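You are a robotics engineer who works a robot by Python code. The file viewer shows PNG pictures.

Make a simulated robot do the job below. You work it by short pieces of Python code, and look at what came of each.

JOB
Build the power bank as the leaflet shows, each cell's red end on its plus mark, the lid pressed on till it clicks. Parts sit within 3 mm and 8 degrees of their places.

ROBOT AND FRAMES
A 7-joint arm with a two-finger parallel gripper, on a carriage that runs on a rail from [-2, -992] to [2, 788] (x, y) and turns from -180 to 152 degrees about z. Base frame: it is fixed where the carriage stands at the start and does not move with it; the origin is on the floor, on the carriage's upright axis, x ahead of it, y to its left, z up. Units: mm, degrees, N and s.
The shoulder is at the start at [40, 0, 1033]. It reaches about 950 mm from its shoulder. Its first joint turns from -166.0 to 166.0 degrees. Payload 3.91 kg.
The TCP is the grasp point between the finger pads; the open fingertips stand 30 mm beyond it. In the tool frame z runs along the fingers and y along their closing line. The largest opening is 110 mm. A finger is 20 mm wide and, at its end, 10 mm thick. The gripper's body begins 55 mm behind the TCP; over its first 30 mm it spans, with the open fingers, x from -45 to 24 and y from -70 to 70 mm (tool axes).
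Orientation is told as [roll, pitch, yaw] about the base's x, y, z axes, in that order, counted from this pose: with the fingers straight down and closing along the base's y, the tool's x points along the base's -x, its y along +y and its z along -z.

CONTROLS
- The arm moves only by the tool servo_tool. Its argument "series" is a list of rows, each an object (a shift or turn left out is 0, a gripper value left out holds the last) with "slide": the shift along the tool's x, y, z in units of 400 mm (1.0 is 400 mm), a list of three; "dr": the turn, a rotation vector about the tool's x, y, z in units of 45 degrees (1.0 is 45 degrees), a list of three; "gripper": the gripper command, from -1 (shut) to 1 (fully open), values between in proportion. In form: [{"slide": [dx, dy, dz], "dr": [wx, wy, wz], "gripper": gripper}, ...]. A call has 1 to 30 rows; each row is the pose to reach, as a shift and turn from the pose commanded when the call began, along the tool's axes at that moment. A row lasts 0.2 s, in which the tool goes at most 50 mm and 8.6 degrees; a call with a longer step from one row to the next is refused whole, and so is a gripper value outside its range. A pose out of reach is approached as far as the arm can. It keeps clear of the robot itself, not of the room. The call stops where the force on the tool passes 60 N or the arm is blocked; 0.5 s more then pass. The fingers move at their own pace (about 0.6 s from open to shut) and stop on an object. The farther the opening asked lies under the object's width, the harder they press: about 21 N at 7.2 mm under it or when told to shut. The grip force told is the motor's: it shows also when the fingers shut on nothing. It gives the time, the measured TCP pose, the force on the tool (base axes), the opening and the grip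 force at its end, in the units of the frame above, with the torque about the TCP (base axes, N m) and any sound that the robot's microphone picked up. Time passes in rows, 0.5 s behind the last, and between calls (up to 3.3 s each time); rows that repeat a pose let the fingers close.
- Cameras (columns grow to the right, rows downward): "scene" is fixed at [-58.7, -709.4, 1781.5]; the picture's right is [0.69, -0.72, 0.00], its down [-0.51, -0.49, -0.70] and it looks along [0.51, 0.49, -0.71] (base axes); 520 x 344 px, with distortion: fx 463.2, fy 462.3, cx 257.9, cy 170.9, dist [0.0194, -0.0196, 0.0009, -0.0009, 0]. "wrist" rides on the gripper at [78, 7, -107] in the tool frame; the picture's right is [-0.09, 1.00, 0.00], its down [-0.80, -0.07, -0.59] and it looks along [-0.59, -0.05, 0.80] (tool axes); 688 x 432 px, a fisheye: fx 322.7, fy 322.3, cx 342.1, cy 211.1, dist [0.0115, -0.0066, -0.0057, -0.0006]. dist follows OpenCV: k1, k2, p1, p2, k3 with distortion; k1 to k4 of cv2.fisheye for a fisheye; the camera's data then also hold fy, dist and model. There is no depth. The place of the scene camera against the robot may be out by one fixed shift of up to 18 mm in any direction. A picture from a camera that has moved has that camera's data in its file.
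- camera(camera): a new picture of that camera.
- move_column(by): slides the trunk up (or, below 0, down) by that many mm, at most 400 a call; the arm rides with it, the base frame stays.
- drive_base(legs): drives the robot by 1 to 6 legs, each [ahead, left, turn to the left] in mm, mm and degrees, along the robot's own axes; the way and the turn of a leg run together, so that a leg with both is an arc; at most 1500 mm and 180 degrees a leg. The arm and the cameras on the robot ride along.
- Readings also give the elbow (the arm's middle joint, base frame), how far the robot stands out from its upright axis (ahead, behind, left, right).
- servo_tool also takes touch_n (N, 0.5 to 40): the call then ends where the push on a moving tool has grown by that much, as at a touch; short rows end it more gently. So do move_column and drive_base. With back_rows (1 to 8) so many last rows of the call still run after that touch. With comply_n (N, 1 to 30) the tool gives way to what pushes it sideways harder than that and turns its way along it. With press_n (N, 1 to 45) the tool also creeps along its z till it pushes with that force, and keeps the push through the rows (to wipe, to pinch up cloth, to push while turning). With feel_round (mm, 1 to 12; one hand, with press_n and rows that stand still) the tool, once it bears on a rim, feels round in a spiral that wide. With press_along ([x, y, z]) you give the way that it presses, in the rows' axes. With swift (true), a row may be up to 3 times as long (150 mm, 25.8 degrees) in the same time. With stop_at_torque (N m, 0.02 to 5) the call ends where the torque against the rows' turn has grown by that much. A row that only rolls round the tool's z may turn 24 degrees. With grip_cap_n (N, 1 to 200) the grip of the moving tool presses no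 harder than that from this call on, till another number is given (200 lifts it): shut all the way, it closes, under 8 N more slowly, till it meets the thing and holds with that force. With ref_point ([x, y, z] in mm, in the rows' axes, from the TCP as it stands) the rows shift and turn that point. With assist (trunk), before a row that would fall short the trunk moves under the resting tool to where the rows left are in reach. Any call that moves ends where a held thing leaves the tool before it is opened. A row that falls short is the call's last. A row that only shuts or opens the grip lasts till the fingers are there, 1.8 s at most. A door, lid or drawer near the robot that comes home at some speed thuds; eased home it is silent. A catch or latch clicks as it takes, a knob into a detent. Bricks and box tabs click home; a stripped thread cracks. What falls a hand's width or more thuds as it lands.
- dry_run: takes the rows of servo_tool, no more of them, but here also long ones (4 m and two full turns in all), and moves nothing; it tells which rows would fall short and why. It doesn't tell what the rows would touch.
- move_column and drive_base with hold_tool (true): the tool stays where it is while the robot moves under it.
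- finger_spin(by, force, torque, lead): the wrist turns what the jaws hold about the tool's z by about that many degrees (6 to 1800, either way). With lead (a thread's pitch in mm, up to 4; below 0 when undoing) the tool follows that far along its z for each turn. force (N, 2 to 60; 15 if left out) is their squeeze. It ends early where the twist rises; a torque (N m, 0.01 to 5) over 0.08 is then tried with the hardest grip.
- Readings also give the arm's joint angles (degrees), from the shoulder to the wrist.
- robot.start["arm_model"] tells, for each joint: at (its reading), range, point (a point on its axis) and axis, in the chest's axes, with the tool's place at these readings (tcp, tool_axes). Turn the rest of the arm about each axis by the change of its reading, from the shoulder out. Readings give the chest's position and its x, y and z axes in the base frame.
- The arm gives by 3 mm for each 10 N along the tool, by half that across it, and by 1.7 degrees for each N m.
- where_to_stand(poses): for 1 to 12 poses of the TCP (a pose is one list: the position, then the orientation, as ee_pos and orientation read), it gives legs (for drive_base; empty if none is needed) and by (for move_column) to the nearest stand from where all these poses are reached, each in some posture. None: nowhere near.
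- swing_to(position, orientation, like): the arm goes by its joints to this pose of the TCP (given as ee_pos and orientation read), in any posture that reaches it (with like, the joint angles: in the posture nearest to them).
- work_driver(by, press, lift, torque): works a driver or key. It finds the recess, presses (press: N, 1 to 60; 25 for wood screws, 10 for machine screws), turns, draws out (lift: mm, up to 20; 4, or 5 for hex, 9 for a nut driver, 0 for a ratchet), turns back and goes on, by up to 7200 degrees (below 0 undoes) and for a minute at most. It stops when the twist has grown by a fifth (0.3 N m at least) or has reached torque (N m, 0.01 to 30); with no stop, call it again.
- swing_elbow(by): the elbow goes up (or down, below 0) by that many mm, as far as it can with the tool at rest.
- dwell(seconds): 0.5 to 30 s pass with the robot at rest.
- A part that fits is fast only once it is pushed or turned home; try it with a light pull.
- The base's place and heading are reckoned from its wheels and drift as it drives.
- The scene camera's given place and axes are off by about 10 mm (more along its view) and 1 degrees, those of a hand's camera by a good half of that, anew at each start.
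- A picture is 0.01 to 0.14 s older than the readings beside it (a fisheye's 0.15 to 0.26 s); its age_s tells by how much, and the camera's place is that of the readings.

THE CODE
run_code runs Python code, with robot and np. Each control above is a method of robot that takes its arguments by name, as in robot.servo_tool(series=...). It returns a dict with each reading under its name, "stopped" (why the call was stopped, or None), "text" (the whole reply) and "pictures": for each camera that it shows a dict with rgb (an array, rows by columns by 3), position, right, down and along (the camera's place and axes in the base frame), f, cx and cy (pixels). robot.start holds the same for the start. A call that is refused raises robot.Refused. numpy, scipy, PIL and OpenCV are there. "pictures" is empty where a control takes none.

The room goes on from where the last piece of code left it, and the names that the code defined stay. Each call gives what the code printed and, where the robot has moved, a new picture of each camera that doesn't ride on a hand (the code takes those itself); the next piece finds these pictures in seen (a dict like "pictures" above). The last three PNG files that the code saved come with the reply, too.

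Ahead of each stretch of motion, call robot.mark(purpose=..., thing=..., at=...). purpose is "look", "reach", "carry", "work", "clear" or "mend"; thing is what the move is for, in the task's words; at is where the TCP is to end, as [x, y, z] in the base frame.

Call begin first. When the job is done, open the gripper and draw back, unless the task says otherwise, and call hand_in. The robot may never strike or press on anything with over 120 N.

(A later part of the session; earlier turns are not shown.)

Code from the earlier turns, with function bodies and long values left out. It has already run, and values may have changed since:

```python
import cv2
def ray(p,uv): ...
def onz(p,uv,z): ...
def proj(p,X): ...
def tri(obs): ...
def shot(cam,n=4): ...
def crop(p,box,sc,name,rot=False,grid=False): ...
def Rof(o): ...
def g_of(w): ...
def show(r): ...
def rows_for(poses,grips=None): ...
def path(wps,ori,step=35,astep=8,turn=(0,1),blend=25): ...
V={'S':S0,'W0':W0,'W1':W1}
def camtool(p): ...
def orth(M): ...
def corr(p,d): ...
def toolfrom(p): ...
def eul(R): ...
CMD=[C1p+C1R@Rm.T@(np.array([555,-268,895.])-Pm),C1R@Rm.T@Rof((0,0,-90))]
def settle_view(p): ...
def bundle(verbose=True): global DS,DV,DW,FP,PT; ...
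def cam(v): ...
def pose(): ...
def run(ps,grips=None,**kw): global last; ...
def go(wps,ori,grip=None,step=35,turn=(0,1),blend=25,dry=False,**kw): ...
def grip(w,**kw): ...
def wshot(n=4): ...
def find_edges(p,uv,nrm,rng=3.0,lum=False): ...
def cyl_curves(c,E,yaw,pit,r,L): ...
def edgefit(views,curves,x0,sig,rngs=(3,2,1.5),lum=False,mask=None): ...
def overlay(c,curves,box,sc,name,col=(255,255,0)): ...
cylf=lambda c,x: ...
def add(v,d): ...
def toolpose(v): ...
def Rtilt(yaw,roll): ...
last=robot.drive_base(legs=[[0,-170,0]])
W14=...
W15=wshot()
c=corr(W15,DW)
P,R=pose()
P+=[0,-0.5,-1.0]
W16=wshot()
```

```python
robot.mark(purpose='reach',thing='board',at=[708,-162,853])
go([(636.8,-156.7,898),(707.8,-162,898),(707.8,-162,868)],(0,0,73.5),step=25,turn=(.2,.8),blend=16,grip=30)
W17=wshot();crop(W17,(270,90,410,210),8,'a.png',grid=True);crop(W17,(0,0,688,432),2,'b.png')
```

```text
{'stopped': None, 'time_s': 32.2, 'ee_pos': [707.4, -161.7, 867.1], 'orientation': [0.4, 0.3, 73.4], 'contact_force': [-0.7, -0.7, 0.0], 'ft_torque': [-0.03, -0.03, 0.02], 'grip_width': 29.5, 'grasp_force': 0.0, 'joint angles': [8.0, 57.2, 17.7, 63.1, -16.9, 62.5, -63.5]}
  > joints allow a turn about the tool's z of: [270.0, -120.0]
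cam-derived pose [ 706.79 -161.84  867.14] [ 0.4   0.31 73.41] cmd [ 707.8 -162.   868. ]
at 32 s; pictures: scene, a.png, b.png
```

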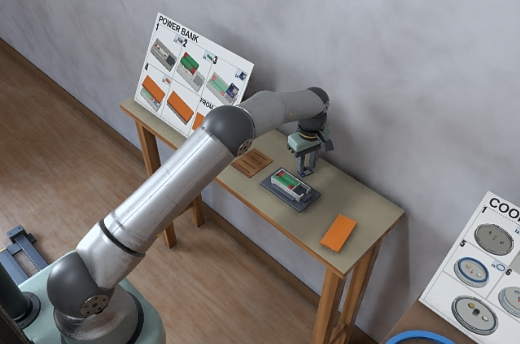

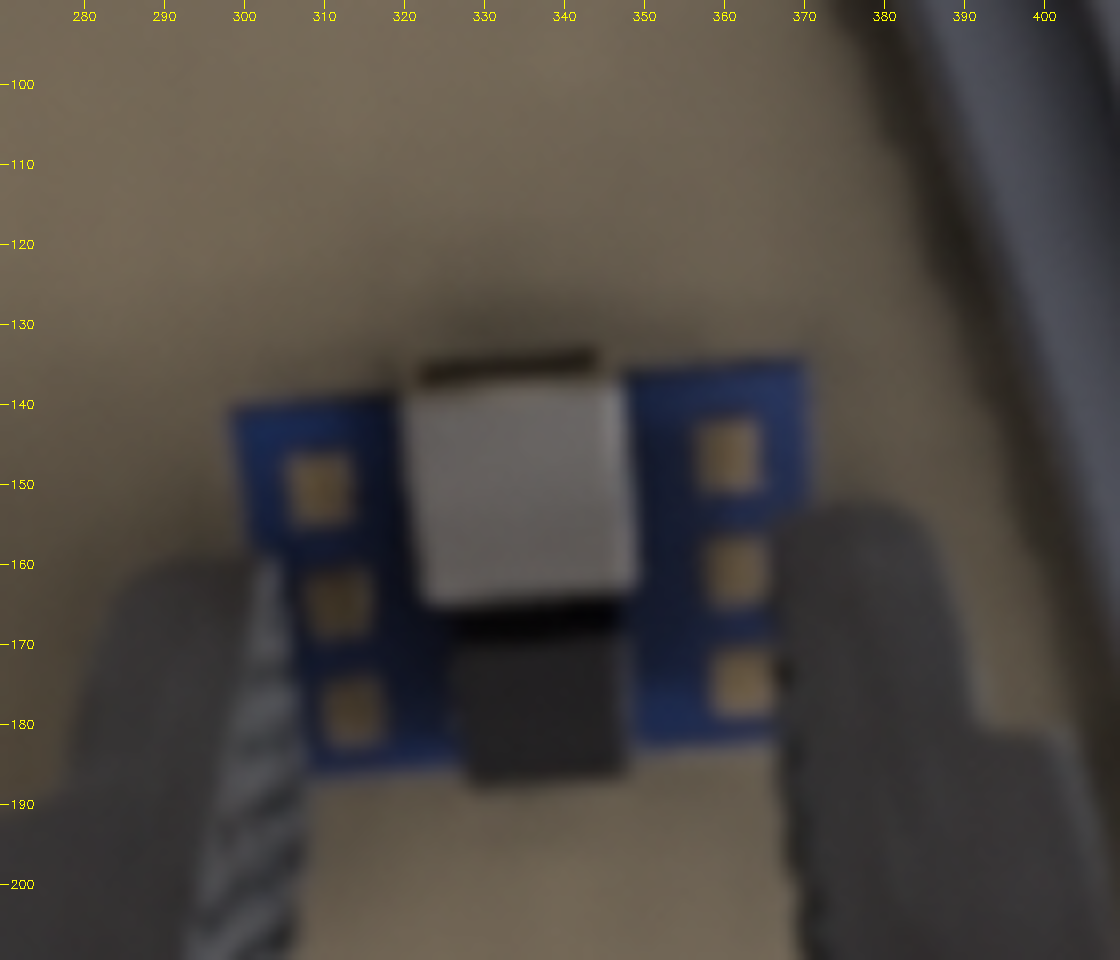

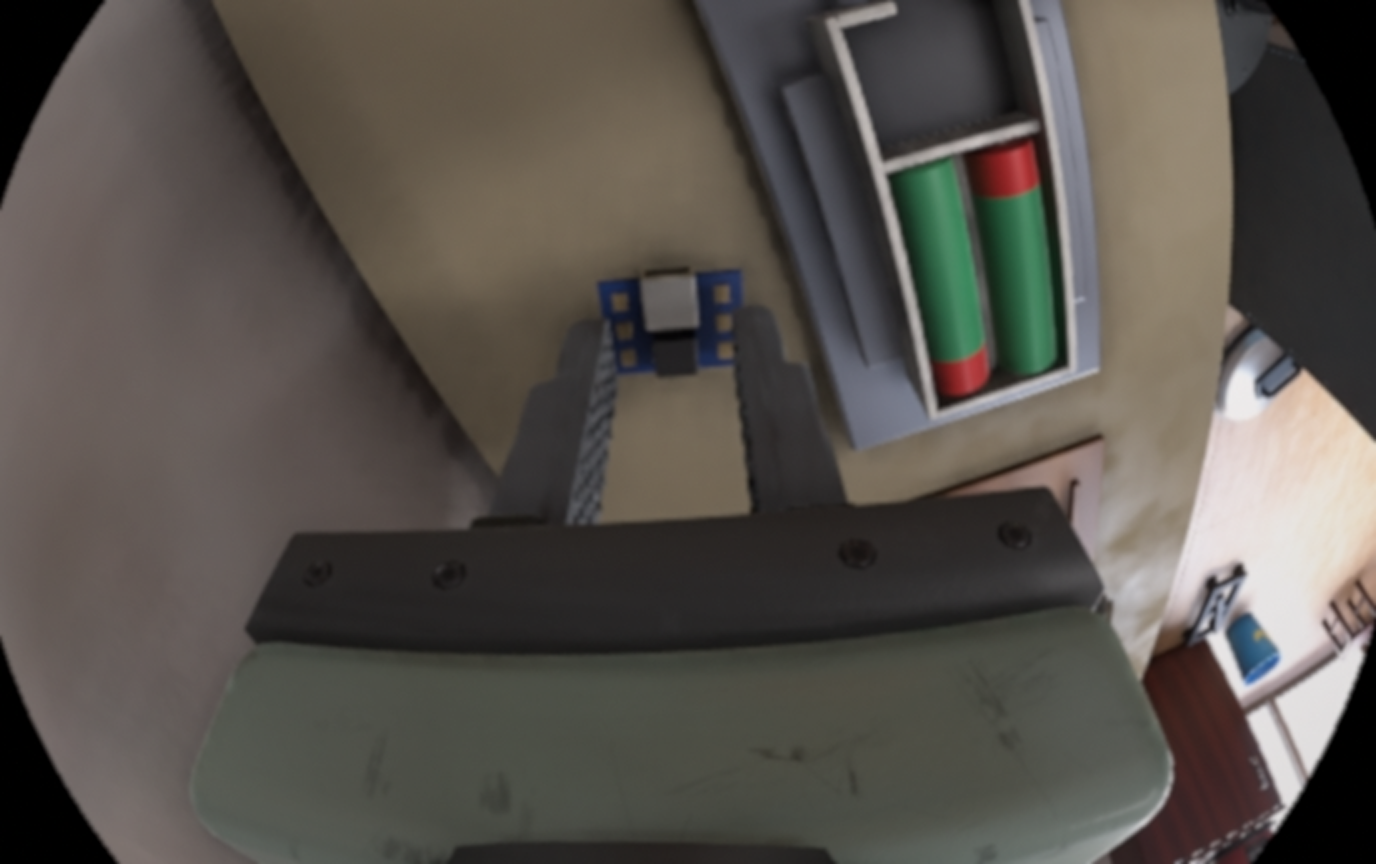

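```python
V['W17']=W17
add('W17',{'b_fm':(298,140.8),'b_nm':(370.6,135),'b_pad3':(360.4,146.4),'b_pad2':(361.4,161),'b_pad1':(362.2,174.9),'b_pad4':(313.6,178.5),'usb3':(319.7,139.2),'usb2':(347.7,137),'usb1':(349.2,163.2),'usb4':(322.3,165.4),
'c_fp':(467,207),'c_np':(536,183.7),'c_fm':(415.3,11),'p_np':(550,185.8),'p_fp':(427.7,224)})
bundle(False)
P,R=toolpose('W17');print(P,eul(R))
for n in ('b_fm','b_nm','b_np','b_fp','b_pad1','b_pad2','b_pad3','b_pad4','usb1','usb2','usb3','usb4','c_fm','div_f','floor_fm'): print(n,PT[n],R.T@(PT[n]-P))
```

```text
rms 0.8249259974357885 DW [ 2.05  2.37 -7.85  0.27  0.25  0.11] +- [0.27 0.34 0.57 0.1  0.09 0.09] DS [ 6.56 -7.86  3.26 -0.77 -0.29 -0.15] finger [ 9.65 30.01  0.64]
W0 [ 0.16  0.2   0.01 -0.04  0.06 -0.1 ]
W1 [ 0.39 -0.47 -0.13  0.02  0.04 -0.02]
W2 [ 0.04 -0.28  0.48  0.03 -0.01 -0.  ]
W3 [-0.1  -0.41 -0.11  0.02  0.03 -0.06]
W6 [-0.38  0.02  0.52 -0.02 -0.13 -0.  ]
W4 [-0.28  0.69  0.38 -0.02 -0.05  0.35]
W10 [-0.29 -0.02 -0.92  0.03 -0.    0.02]
W11 [ 0.21 -0.21  0.07  0.01  0.02  0.05]
W14 [-0.36 -0.53 -0.59  0.03  0.06 -0.09]
W17 [-0.04  0.67 -0.32 -0.01 -0.08  0.08]
[ 707.8  -161.6   868.18] [ 0.39  0.3  73.3 ]
b_fm [ 722.82 -179.33  821.74] [ 12.42 -19.8   46.37]
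b_nm [ 684.94 -167.58  821.52] [12.06 19.86 46.86]
b_np [ 693.69 -138.79  821.67] [-18.03  19.75  46.55]
b_fp [ 731.54 -150.08  821.76] [-18.1  -19.74  46.19]
b_pad1 [ 697.69 -146.36  821.89] [-11.93  13.75  46.32]
b_pad2 [ 695.15 -155.    821.92] [-2.93 13.7  46.34]
b_pad3 [ 692.58 -163.67  821.92] [ 6.12 13.66 46.39]
b_pad4 [ 724.62 -154.47  821.87] [-11.91 -14.38  46.15]
usb1 [ 700.7  -159.49  829.15] [-0.18  7.14 39.07]
usb2 [ 696.34 -174.17  829.16] [15.13  7.1  39.15]
usb3 [ 710.04 -178.44  829.16] [15.28 -7.25 39.05]
usb4 [ 714.68 -163.73  829.17] [-0.14 -7.46 38.96]
c_fm [ 648.02 -224.67  849.6 ] [77.49 39.   19.25]
div_f [ 646.97 -190.77  846.15] [45.3  49.73 22.6 ]
floor_fm [ 646.48 -222.92  837.2 ] [76.19 40.9  31.66]
at 32 s; pictures: none, as the robot has not moved
```

```python
P,R=pose();R1=Rof((-0.15,-0.15,73.5))
run([(P-[0,0,8],R1),(P-[0,0,13],R1),(P-[0,0,15.2],R1)])
W18=wshot();print(proj(corr(W18,DW),[PT['usb3'],PT['usb2']]))
crop(W18,(270,110,410,230),6,'a.png',grid=True)
```

```text
{'stopped': None, 'time_s': 33.0, 'ee_pos': [707.3, -161.8, 853.4], 'orientation': [0.1, -0.2, 73.4], 'contact_force': [0.1, -0.3, 0.6], 'ft_torque': [-0.02, 0.01, 0.0], 'grip_width': 29.5, 'grasp_force': 0.1, 'joint angles': [8.2, 58.0, 17.6, 63.9, -16.9, 60.5, -63.4]}
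  > joints allow a turn about the tool's z of: [270.0, -120.0]
cam-derived pose [ 707.   -161.7   851.86] [ 0.17 -0.13 73.36] cmd [ 707.8 -162.   852.8]
[[317.46 152.33]
 [347.74 150.06]]
at 33 s; pictures: scene, a.png
```

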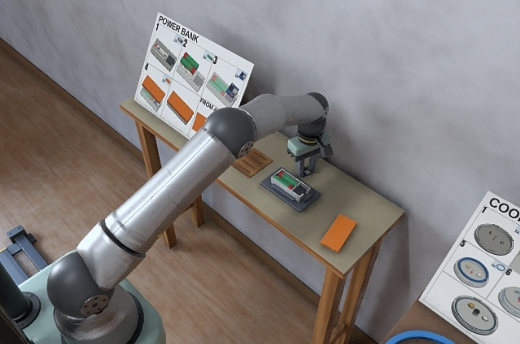

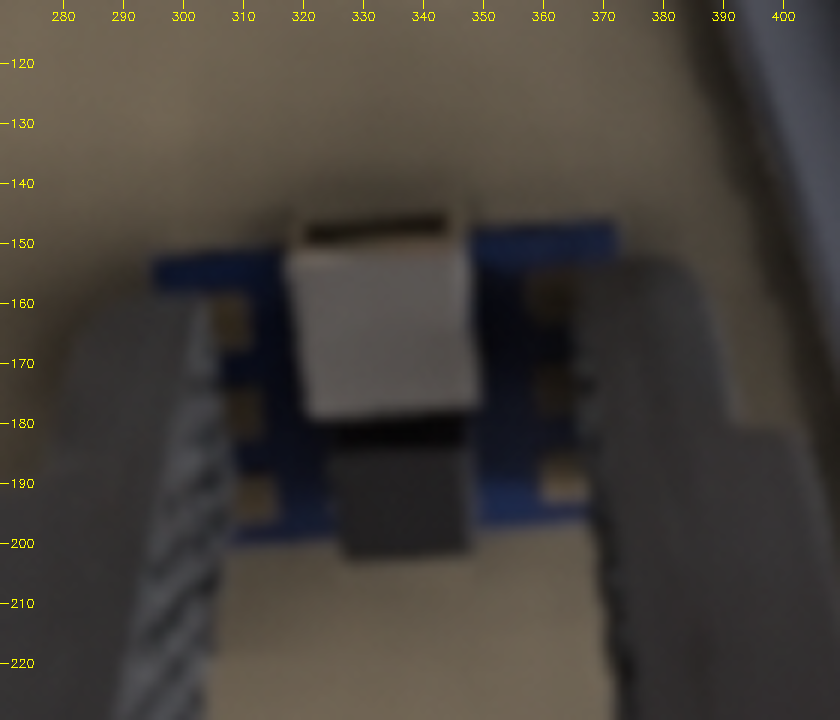

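```python
grip(0,grip_cap_n=12)
W19=wshot();crop(W19,(270,110,410,230),6,'b.png',grid=True)
if 11<last['grip_width']<15.5:
    robot.mark(purpose='carry',thing='board',at=[626.5,-210.5,870])
    go([(707.8,-162,898),(626.7,-210.7,900),(626.7,-210.7,887)],(0,0,90.1),step=25,turn=(.25,.8),blend=18)
    W20=wshot();crop(W20,(265,105,415,235),8,'a.png',grid=True)
```

```text
{'stopped': None, 'time_s': 34.6, 'ee_pos': [707.3, -161.7, 853.3], 'orientation': [0.1, -0.2, 73.5], 'contact_force': [0.7, -0.7, -0.5], 'ft_torque': [0.0, -0.02, -0.02], 'grip_width': 13.4, 'grasp_force': 12.0, 'joint angles': [8.2, 58.0, 17.6, 63.9, -16.9, 60.5, -63.4]}
  > mean force: [-0.02, -0.11, 0.11]
  > joints allow a turn about the tool's z of: [270.0, -120.0]
cam-derived pose [ 706.87 -161.58  851.77] [ 0.18 -0.14 73.37] cmd [ 707.8 -162.   852.8]
{'stopped': None, 'time_s': 37.0, 'ee_pos': [625.4, -209.8, 884.8], 'orientation': [0.3, -0.1, 90.0], 'contact_force': [0.6, -1.4, 0.6], 'ft_torque': [-0.04, 0.01, 0.01], 'grip_width': 13.4, 'grasp_force': 12.4, 'joint angles': [18.3, 44.4, 21.9, 86.5, -19.0, 53.0, -80.5]}
  > joints allow a turn about the tool's z of: [300.0, -120.0]
cam-derived pose [ 625.04 -210.41  885.99] [ 0.29 -0.09 90.17] cmd [ 626.7 -210.7  887. ]
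at 37 s; pictures: scene, b.png, a.png
```

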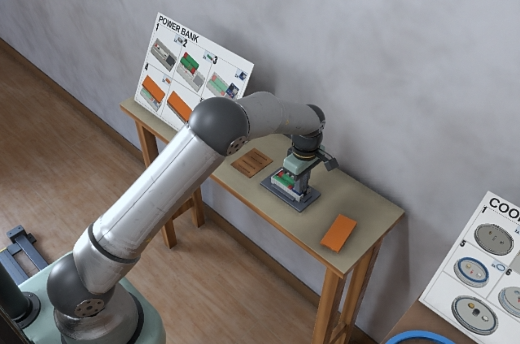

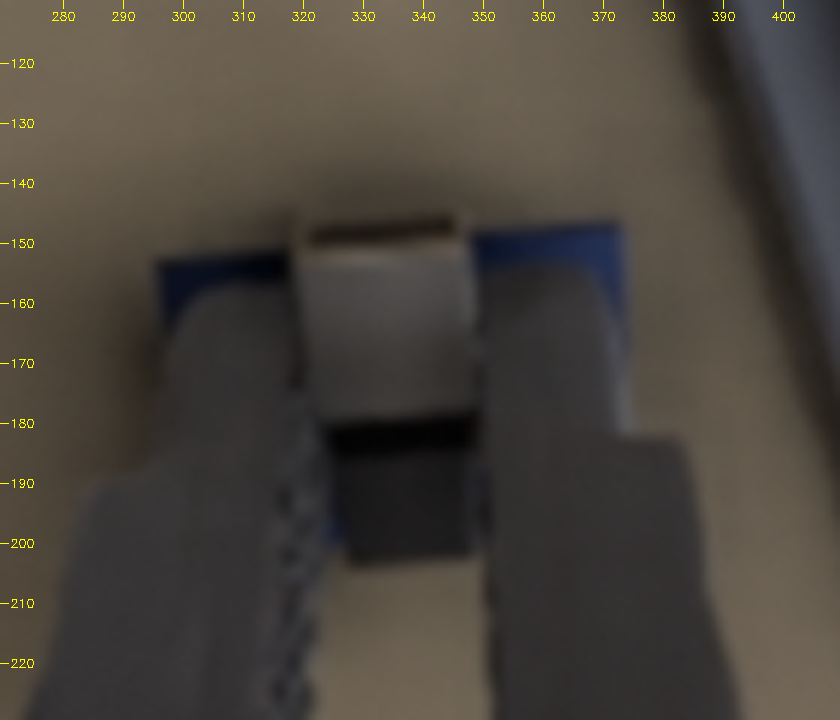

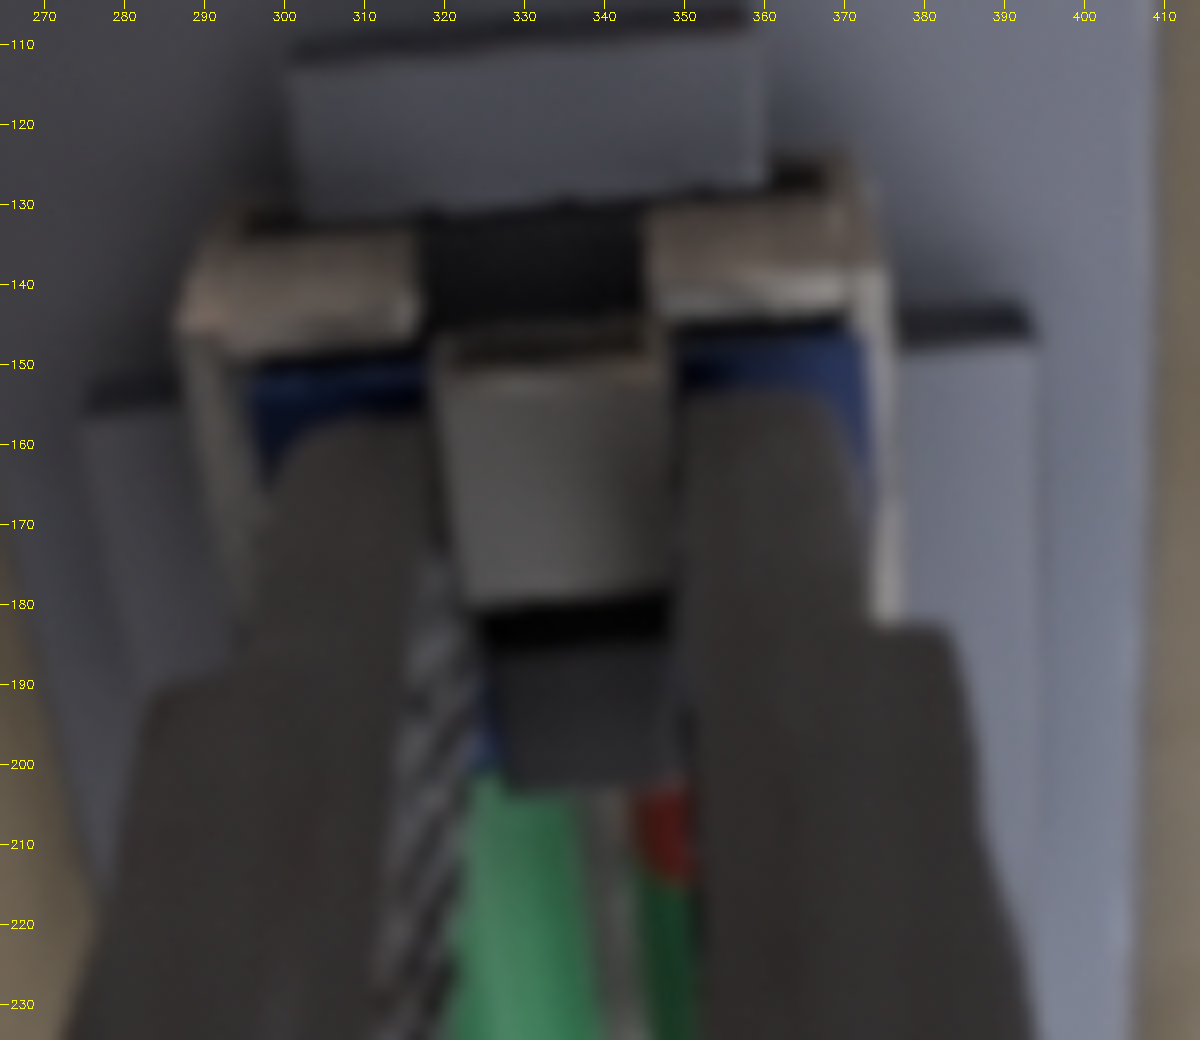

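```python
c=corr(W20,DW);P=W20['P'];print(P)
zr=849.6
print('notch',onz(c,[(317,144),(346,142)],zr))
print('outer sides',onz(c,[(286.3,146),(375.8,140),(377.2,180),(291.5,180)],zr))
print('inner end',onz(c,[(298,149.8),(314,148.5),(350,145),(368,143.6)],zr))
print('board front corners',onz(c,[(295.4,153.2),(373,147)],P[2]-31.2))
print('board back',onz(c,[(325,200.7)],P[2]-31.2))
print('usb',onz(c,[(318.6,152.5),(348.4,150.4),(322.8,180.5),(349.5,178.3)],P[2]-23.8))
def bright(p,g=0.6):
    q=dict(p);q['rgb']=(255*(p['rgb']/200.).clip(0,1)**g).astype(np.uint8);return q
crop(bright(W20),(280,125,385,185),13,'a.png',grid=True);crop(bright(W19),(280,125,385,185),13,'b.png',grid=True)
```

```text
[ 625.91 -210.33  886.03]
notch [[ 634.25 -224.14  849.6 ]
 [ 619.44 -223.87  849.6 ]]
outer sides [[ 650.16 -224.7   849.6 ]
 [ 604.25 -223.78  849.6 ]
 [ 604.23 -199.89  849.6 ]
 [ 650.83 -204.19  849.6 ]]
inner end [[ 644.44 -221.88  849.6 ]
 [ 636.09 -221.76  849.6 ]
 [ 617.54 -222.02  849.6 ]
 [ 608.32 -222.06  849.6 ]]
board front corners [[ 645.1  -222.54  854.83]
 [ 606.23 -222.4   854.83]]
board back [[ 633.53 -192.37  854.83]]
usb [[ 632.61 -225.25  862.23]
 [ 618.47 -225.05  862.23]
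 [ 632.41 -209.64  862.23]
 [ 619.07 -209.69  862.23]]
at 37 s; pictures: a.png, b.png
```

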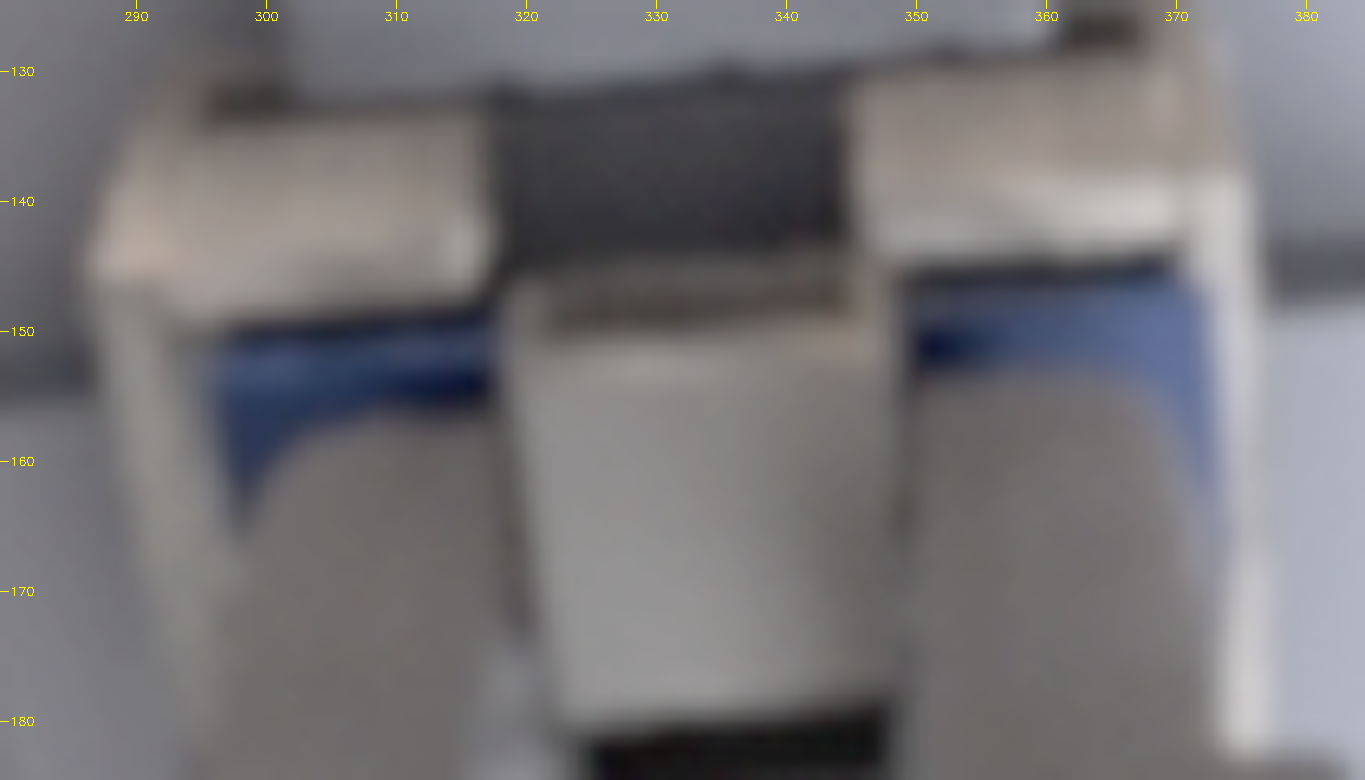

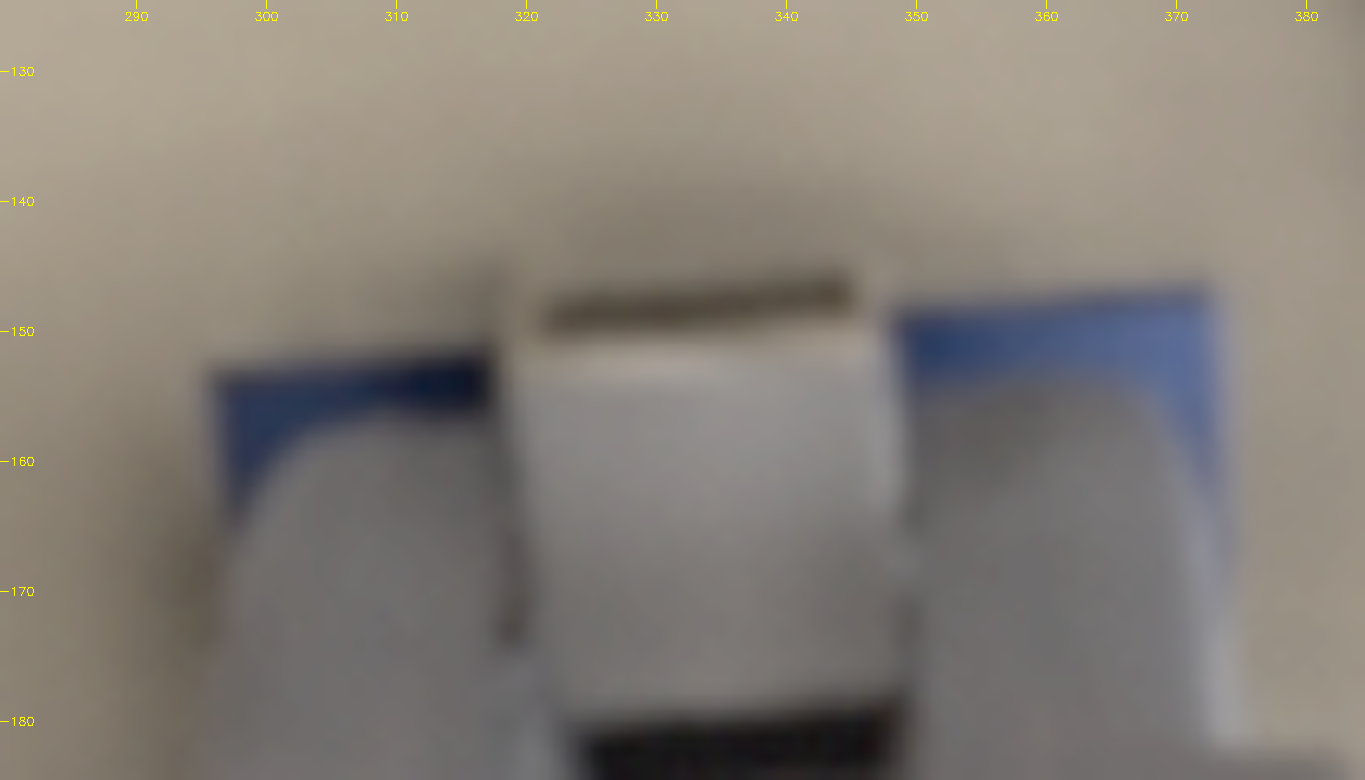

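```python
P,R=pose()
go([P+[1.3,1.0,-1.5],P+[1.3,1.0,-7.5]],(-0.2,0,89.9),step=1.3,blend=1,turn=(0,.3),touch_n=2)
W21=wshot();crop(bright(W21),(280,125,385,185),13,'a.png',grid=True)
```

```text
{'stopped': "stopped in row 7: the force on the tool changed by as much as was asked; the commanded pose now lies on the row's line, as far along as the tool got", 'time_s': 38.9, 'ee_pos': [627.5, -207.7, 882.3], 'orientation': [0.2, -0.1, 90.0], 'contact_force': [-0.1, -0.5, 0.3], 'ft_torque': [0.03, 0.04, -0.01], 'grip_width': 13.4, 'grasp_force': 12.1, 'joint angles': [17.9, 44.9, 21.8, 86.2, -19.1, 52.9, -80.3]}
  > joints allow a turn about the tool's z of: [300.0, -120.0]
  > stopped in row 7: the force on the tool changed by as much as was asked; the commanded pose now lies on the row's line, as far along as the tool got
cam-derived pose [ 627.1  -208.94  881.67] [ 0.32 -0.08 90.08] cmd [ 627.5 -207.7  882.3]
at 39 s; pictures: scene, a.png
```

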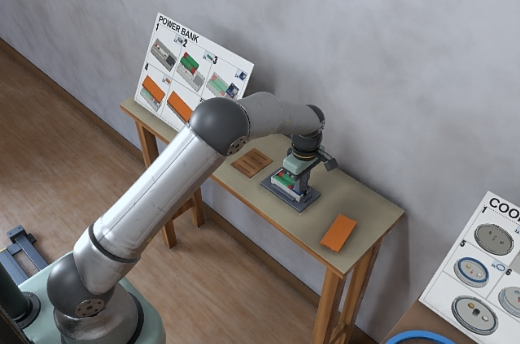

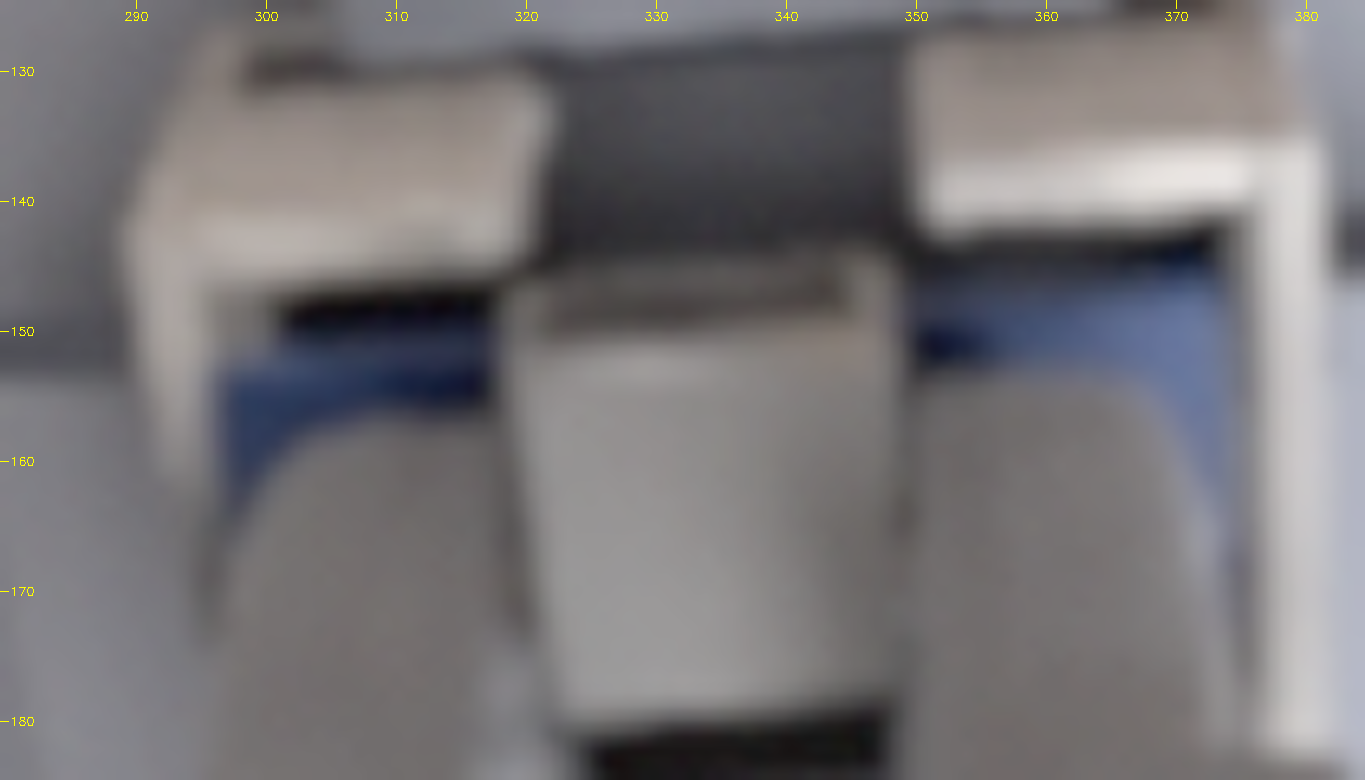

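```python
c=corr(W21,DW);P=W21['P'];print(P)
zr=849.3
print('notch',onz(c,[(321,143),(350.2,140)],zr))
print('outer sides',onz(c,[(289,145),(381.2,140),(382.3,180),(291.7,160)],zr))
print('inner sides',onz(c,[(295,150),(375.7,145)],zr))
print('inner end',onz(c,[(303,147),(316,146),(353,142.8),(372,141.2)],zr))
print('board front corners',onz(c,[(295.8,153.2),(373.3,147)],P[2]-31.2))
print('usb',onz(c,[(318.3,152.5),(349,150.4)],P[2]-23.8))
```

```text
[ 627.42 -207.95  882.17]
notch [[ 633.26 -223.7   849.3 ]
 [ 618.7  -223.98  849.3 ]]
outer sides [[ 649.39 -224.33  849.3 ]
 [ 603.33 -222.76  849.3 ]
 [ 603.3  -199.4   849.3 ]
 [ 649.41 -215.76  849.3 ]]
inner sides [[ 646.81 -221.23  849.3 ]
 [ 606.17 -220.21  849.3 ]]
inner end [[ 642.52 -222.44  849.3 ]
 [ 635.95 -222.31  849.3 ]
 [ 617.43 -222.33  849.3 ]
 [ 607.94 -222.44  849.3 ]]
board front corners [[ 646.36 -220.18  850.97]
 [ 607.55 -219.98  850.97]]
usb [[ 634.22 -222.9   858.37]
 [ 619.66 -222.64  858.37]]
at 39 s; pictures: none, as the robot has not moved
```

```python
P,R=pose()
run([(P+[-0.6,-1.2,0.4],R)])
W22=wshot();crop(bright(W22),(280,125,385,185),13,'a.png',grid=True)
```

```text
{'stopped': None, 'time_s': 39.8, 'ee_pos': [627.6, -209.6, 882.1], 'orientation': [0.3, -0.1, 90.0], 'contact_force': [-0.1, -0.1, 0.2], 'ft_torque': [0.0, 0.0, 0.0], 'grip_width': 13.4, 'grasp_force': 12.4, 'joint angles': [18.1, 44.9, 21.8, 86.2, -19.1, 52.9, -80.4]}
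  > joints allow a turn about the tool's z of: [300.0, -120.0]
cam-derived pose [ 627.53 -208.97  880.73] [ 0.24 -0.12 90.09] cmd [ 626.9 -208.9  882.7]
at 40 s; pictures: scene, a.png
```

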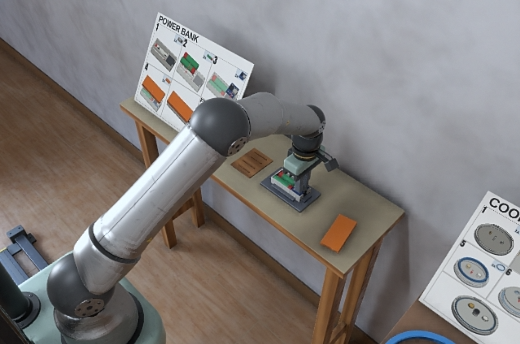

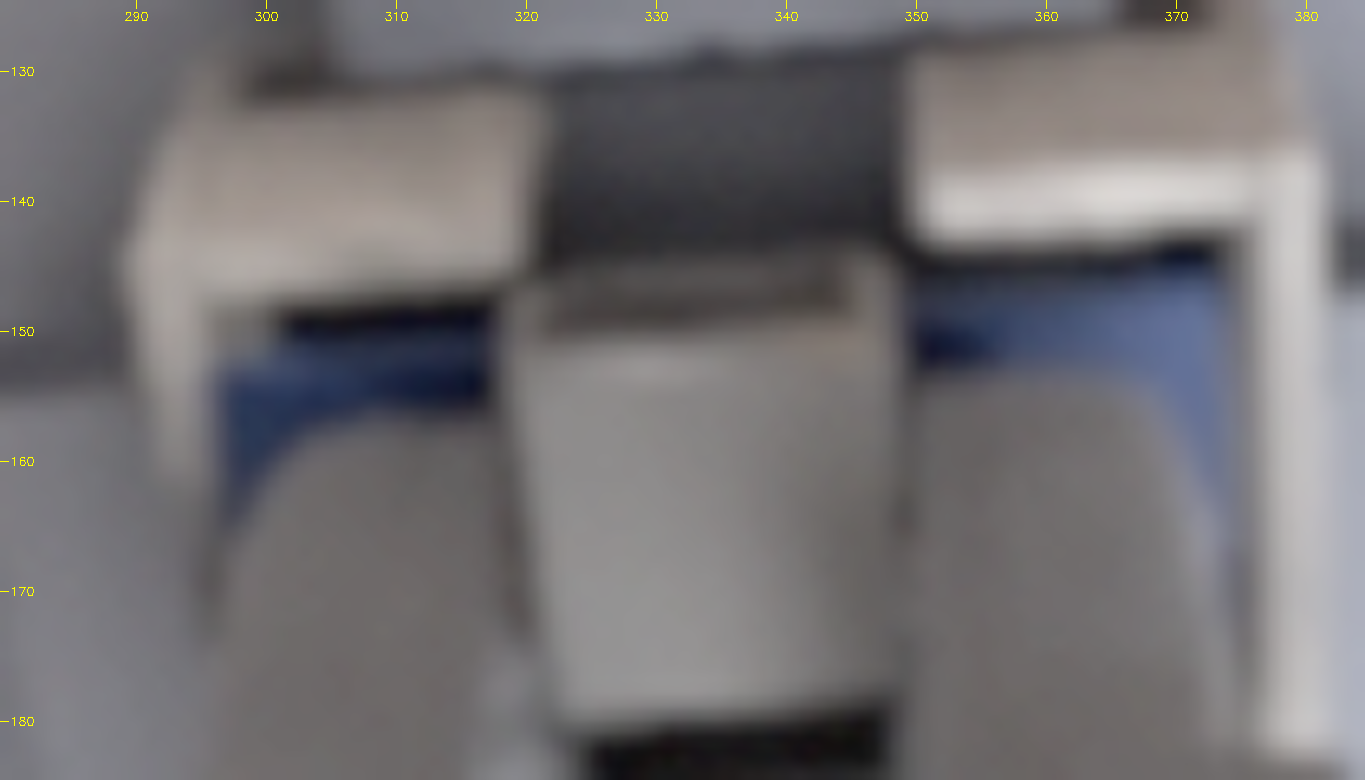

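```python
P,R=pose()
run([(P+[-0.7,-0.6,0.0],R)])
W23=wshot();crop(bright(W23),(280,125,385,185),13,'a.png',grid=True)
```

```text
{'stopped': None, 'time_s': 40.2, 'ee_pos': [626.3, -209.1, 882.5], 'orientation': [0.2, -0.1, 90.0], 'contact_force': [0.0, -0.7, 0.4], 'ft_torque': [-0.01, 0.0, 0.01], 'grip_width': 13.4, 'grasp_force': 12.3, 'joint angles': [18.2, 44.8, 21.8, 86.3, -19.1, 52.8, -80.5]}
  > joints allow a turn about the tool's z of: [300.0, -120.0]
cam-derived pose [ 627.01 -210.75  882.28] [ 0.32 -0.02 90.22] cmd [ 626.2 -209.5  882.7]
at 40 s; pictures: scene, a.png
```

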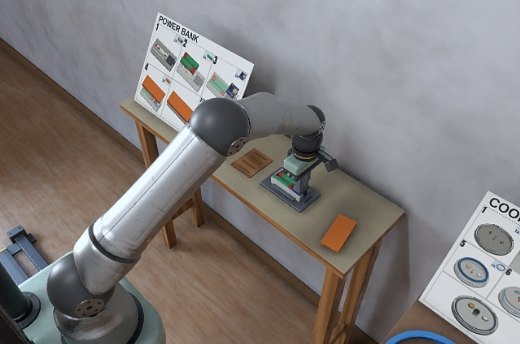

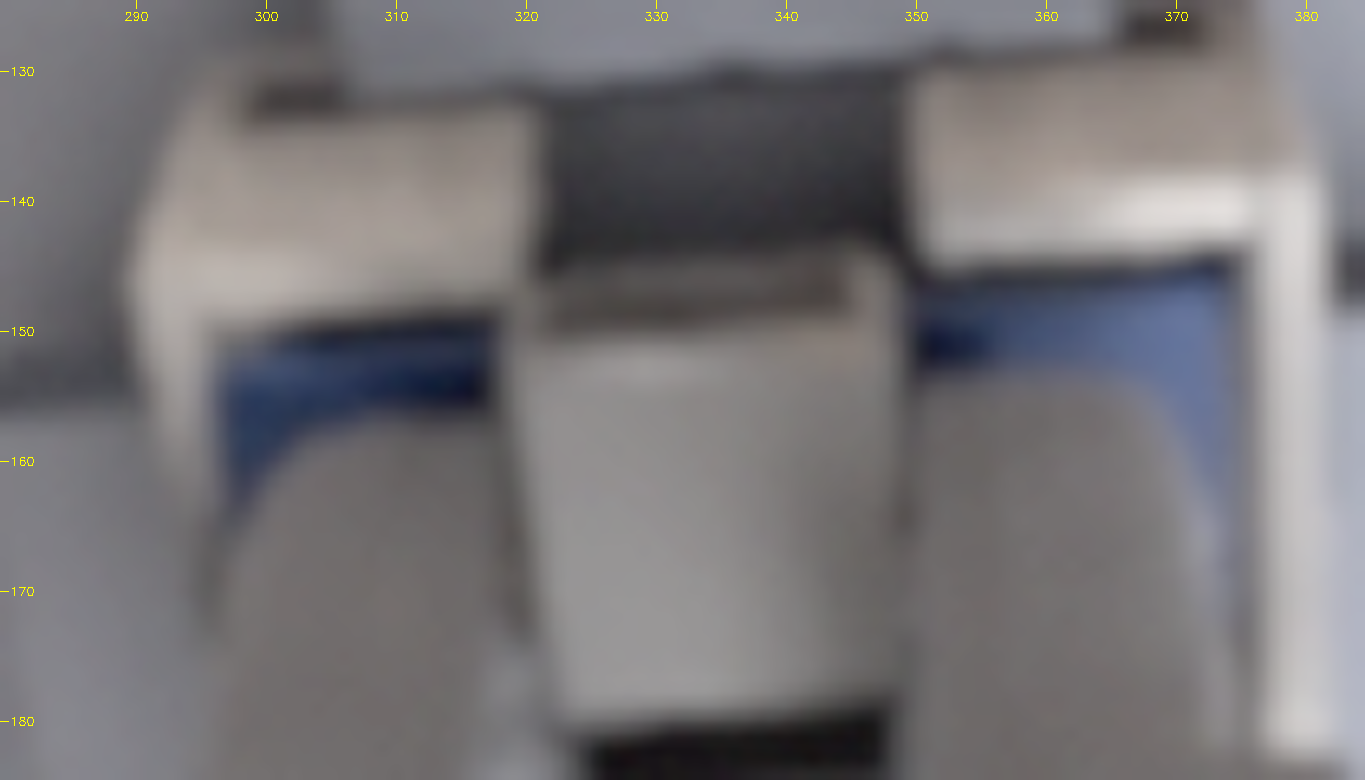

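```python
def shift(a,b,box):
    x0,y0,x1,y1=box
    A=cv2.cvtColor(a['rgb'],cv2.COLOR_RGB2GRAY).astype(np.float32)[y0:y1,x0:x1];B=cv2.cvtColor(b['rgb'],cv2.COLOR_RGB2GRAY).astype(np.float32)[y0:y1,x0:x1]
    M=np.eye(2,3,dtype=np.float32);cc,M=cv2.findTransformECC(A,B,M,cv2.MOTION_TRANSLATION,(3,100,1e-6),None,3);return M[:,2]
P,R=pose()
run([(P+[-0.9,0,0.0],R)])
W24=wshot();crop(bright(W24),(280,125,385,185),13,'a.png',grid=True)
for w in (W22,W23,W24): print('jig',shift(W21,w,(240,70,425,122)),'case',shift(W21,w,(280,126,390,141)))
```

```text
{'stopped': None, 'time_s': 40.7, 'ee_pos': [625.5, -210.4, 882.8], 'orientation': [0.2, -0.1, 90.0], 'contact_force': [-0.4, -0.6, 0.6], 'ft_torque': [0.03, 0.0, -0.04], 'grip_width': 13.4, 'grasp_force': 11.6, 'joint angles': [18.2, 44.6, 21.8, 86.7, -19.1, 52.6, -80.4]}
  > joints allow a turn about the tool's z of: [300.0, -120.0]
cam-derived pose [ 626.34 -209.96  881.81] [ 0.24 -0.03 89.93] cmd [ 625.3 -209.5  882.7]
jig [0.03 1.02] case [-0.48  1.11]
jig [-0.04  2.53] case [-0.25  2.58]
jig [-1.39  3.94] case [-1.39  3.99]
at 41 s; pictures: scene, a.png
```

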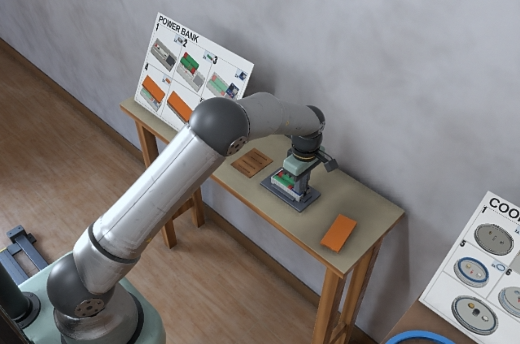

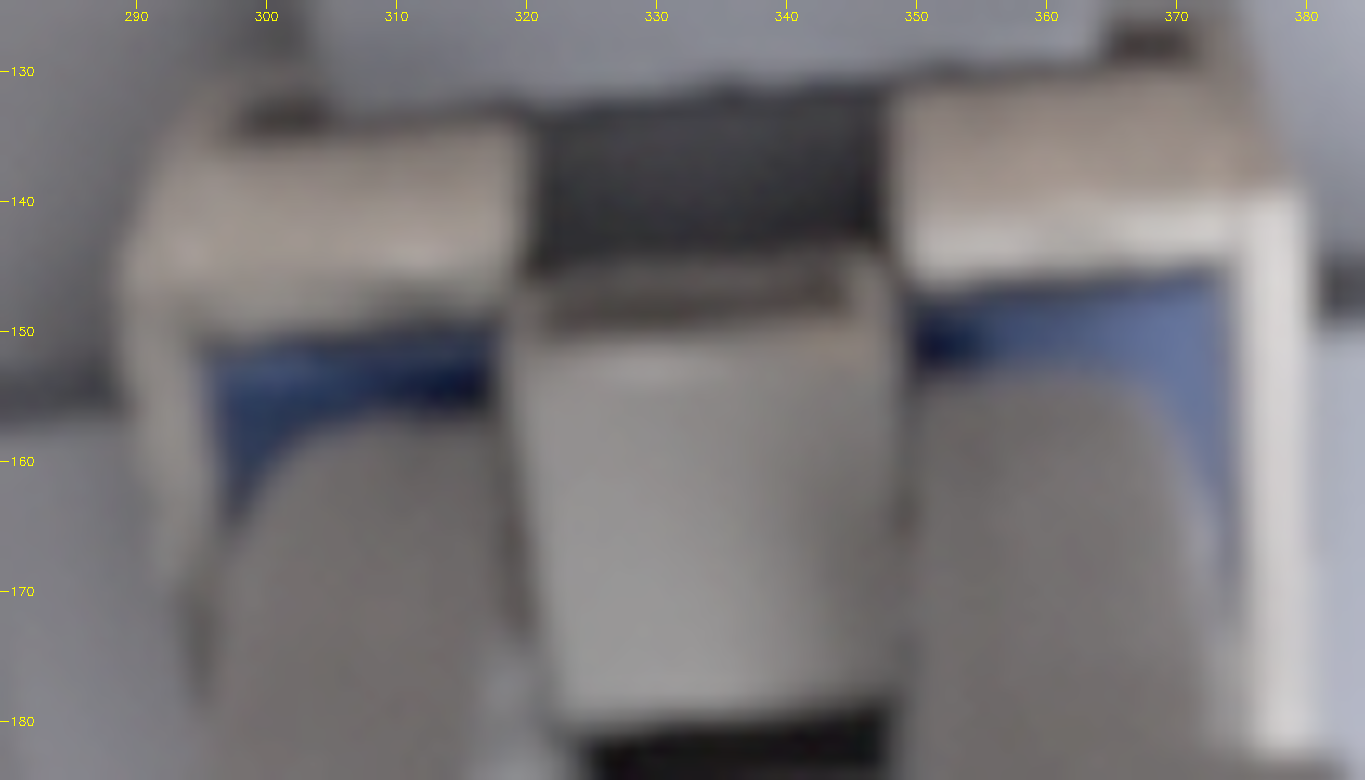

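```python
P,R=pose()
run([(P+[0,0.5,-z],R) for z in (0.6,1.6,2.8,4,5.2,6.4)],touch_n=2.2)
W25=wshot();crop(bright(W25),(280,125,385,215),11,'a.png',grid=True)
print('jig',shift(W24,W25,(240,70,425,122)))
```

```text
{'stopped': "stopped in row 3: the force on the tool changed by as much as was asked; the commanded pose now lies on the row's line, as far along as the tool got", 'time_s': 41.9, 'ee_pos': [625.2, -210.1, 882.6], 'orientation': [0.3, -0.1, 90.0], 'contact_force': [0.2, -0.4, 0.4], 'ft_torque': [0.01, -0.01, -0.03], 'grip_width': 13.4, 'grasp_force': 12.4, 'joint angles': [18.2, 44.6, 21.8, 86.7, -19.1, 52.6, -80.4]}
  > joints allow a turn about the tool's z of: [300.0, -120.0]
  > stopped in row 3: the force on the tool changed by as much as was asked; the commanded pose now lies on the row's line, as far along as the tool got
cam-derived pose [ 626.1  -209.71  881.63] [ 0.31 -0.05 89.94] cmd [ 625.2 -210.1  882.6]
jig [-2.84 -0.16]
at 42 s; pictures: scene, a.png
```

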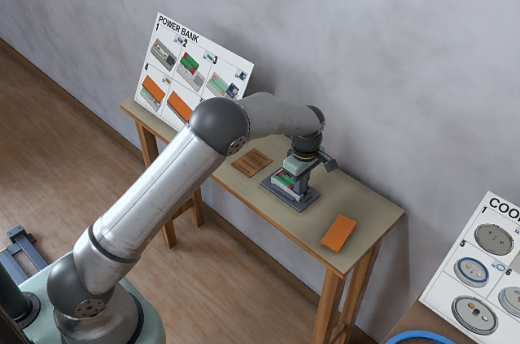

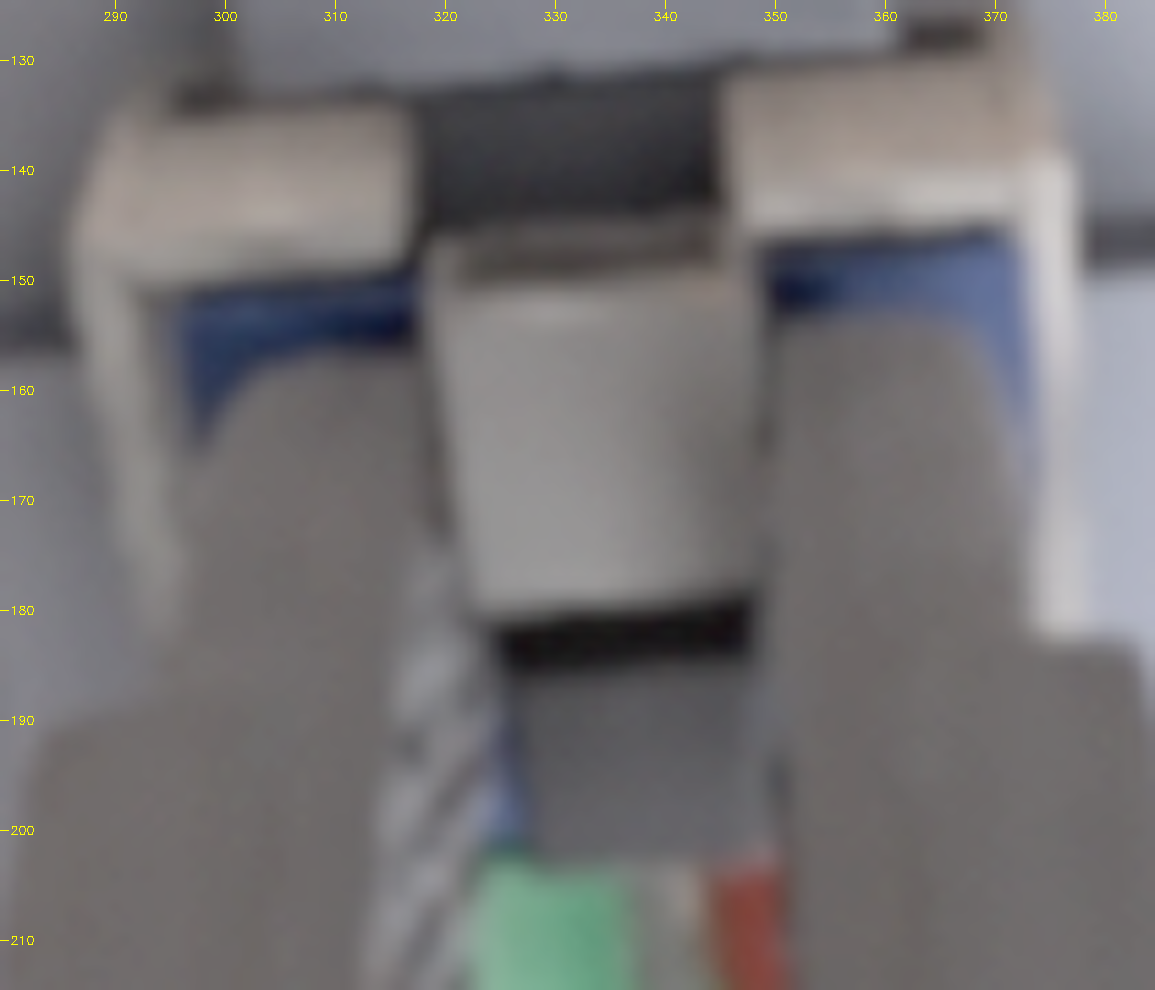

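```python
P,R=pose()
run([(P+[0.8,0.2,2.0],R),(P+[1.55,0.45,2.0],R)]+[(P+[1.55,0.45,-z],R) for z in (-0.8,0.4,1.6,2.8,4,5.2,6.4)],touch_n=2.5)
W26=wshot();crop(bright(W26),(280,125,385,215),11,'a.png',grid=True)
print('jig',shift(W25,W26,(240,70,425,122)))
```

```text
{'stopped': "stopped in row 9: the force on the tool changed by as much as was asked; the commanded pose now lies on the row's line, as far along as the tool got", 'time_s': 44.2, 'ee_pos': [626.8, -208.5, 878.3], 'orientation': [0.3, -0.1, 90.0], 'contact_force': [0.1, -0.4, -0.3], 'ft_torque': [-0.02, 0.02, 0.02], 'grip_width': 13.4, 'grasp_force': 12.2, 'joint angles': [18.0, 45.1, 21.7, 86.4, -19.2, 52.5, -80.3]}
  > joints allow a turn about the tool's z of: [300.0, -120.0]
  > stopped in row 9: the force on the tool changed by as much as was asked; the commanded pose now lies on the row's line, as far along as the tool got
cam-derived pose [ 627.14 -209.97  878.02] [ 0.27 -0.12 90.11] cmd [ 626.8 -208.5  878.3]
jig [ 3.43 -0.23]
at 44 s; pictures: scene, a.png
```

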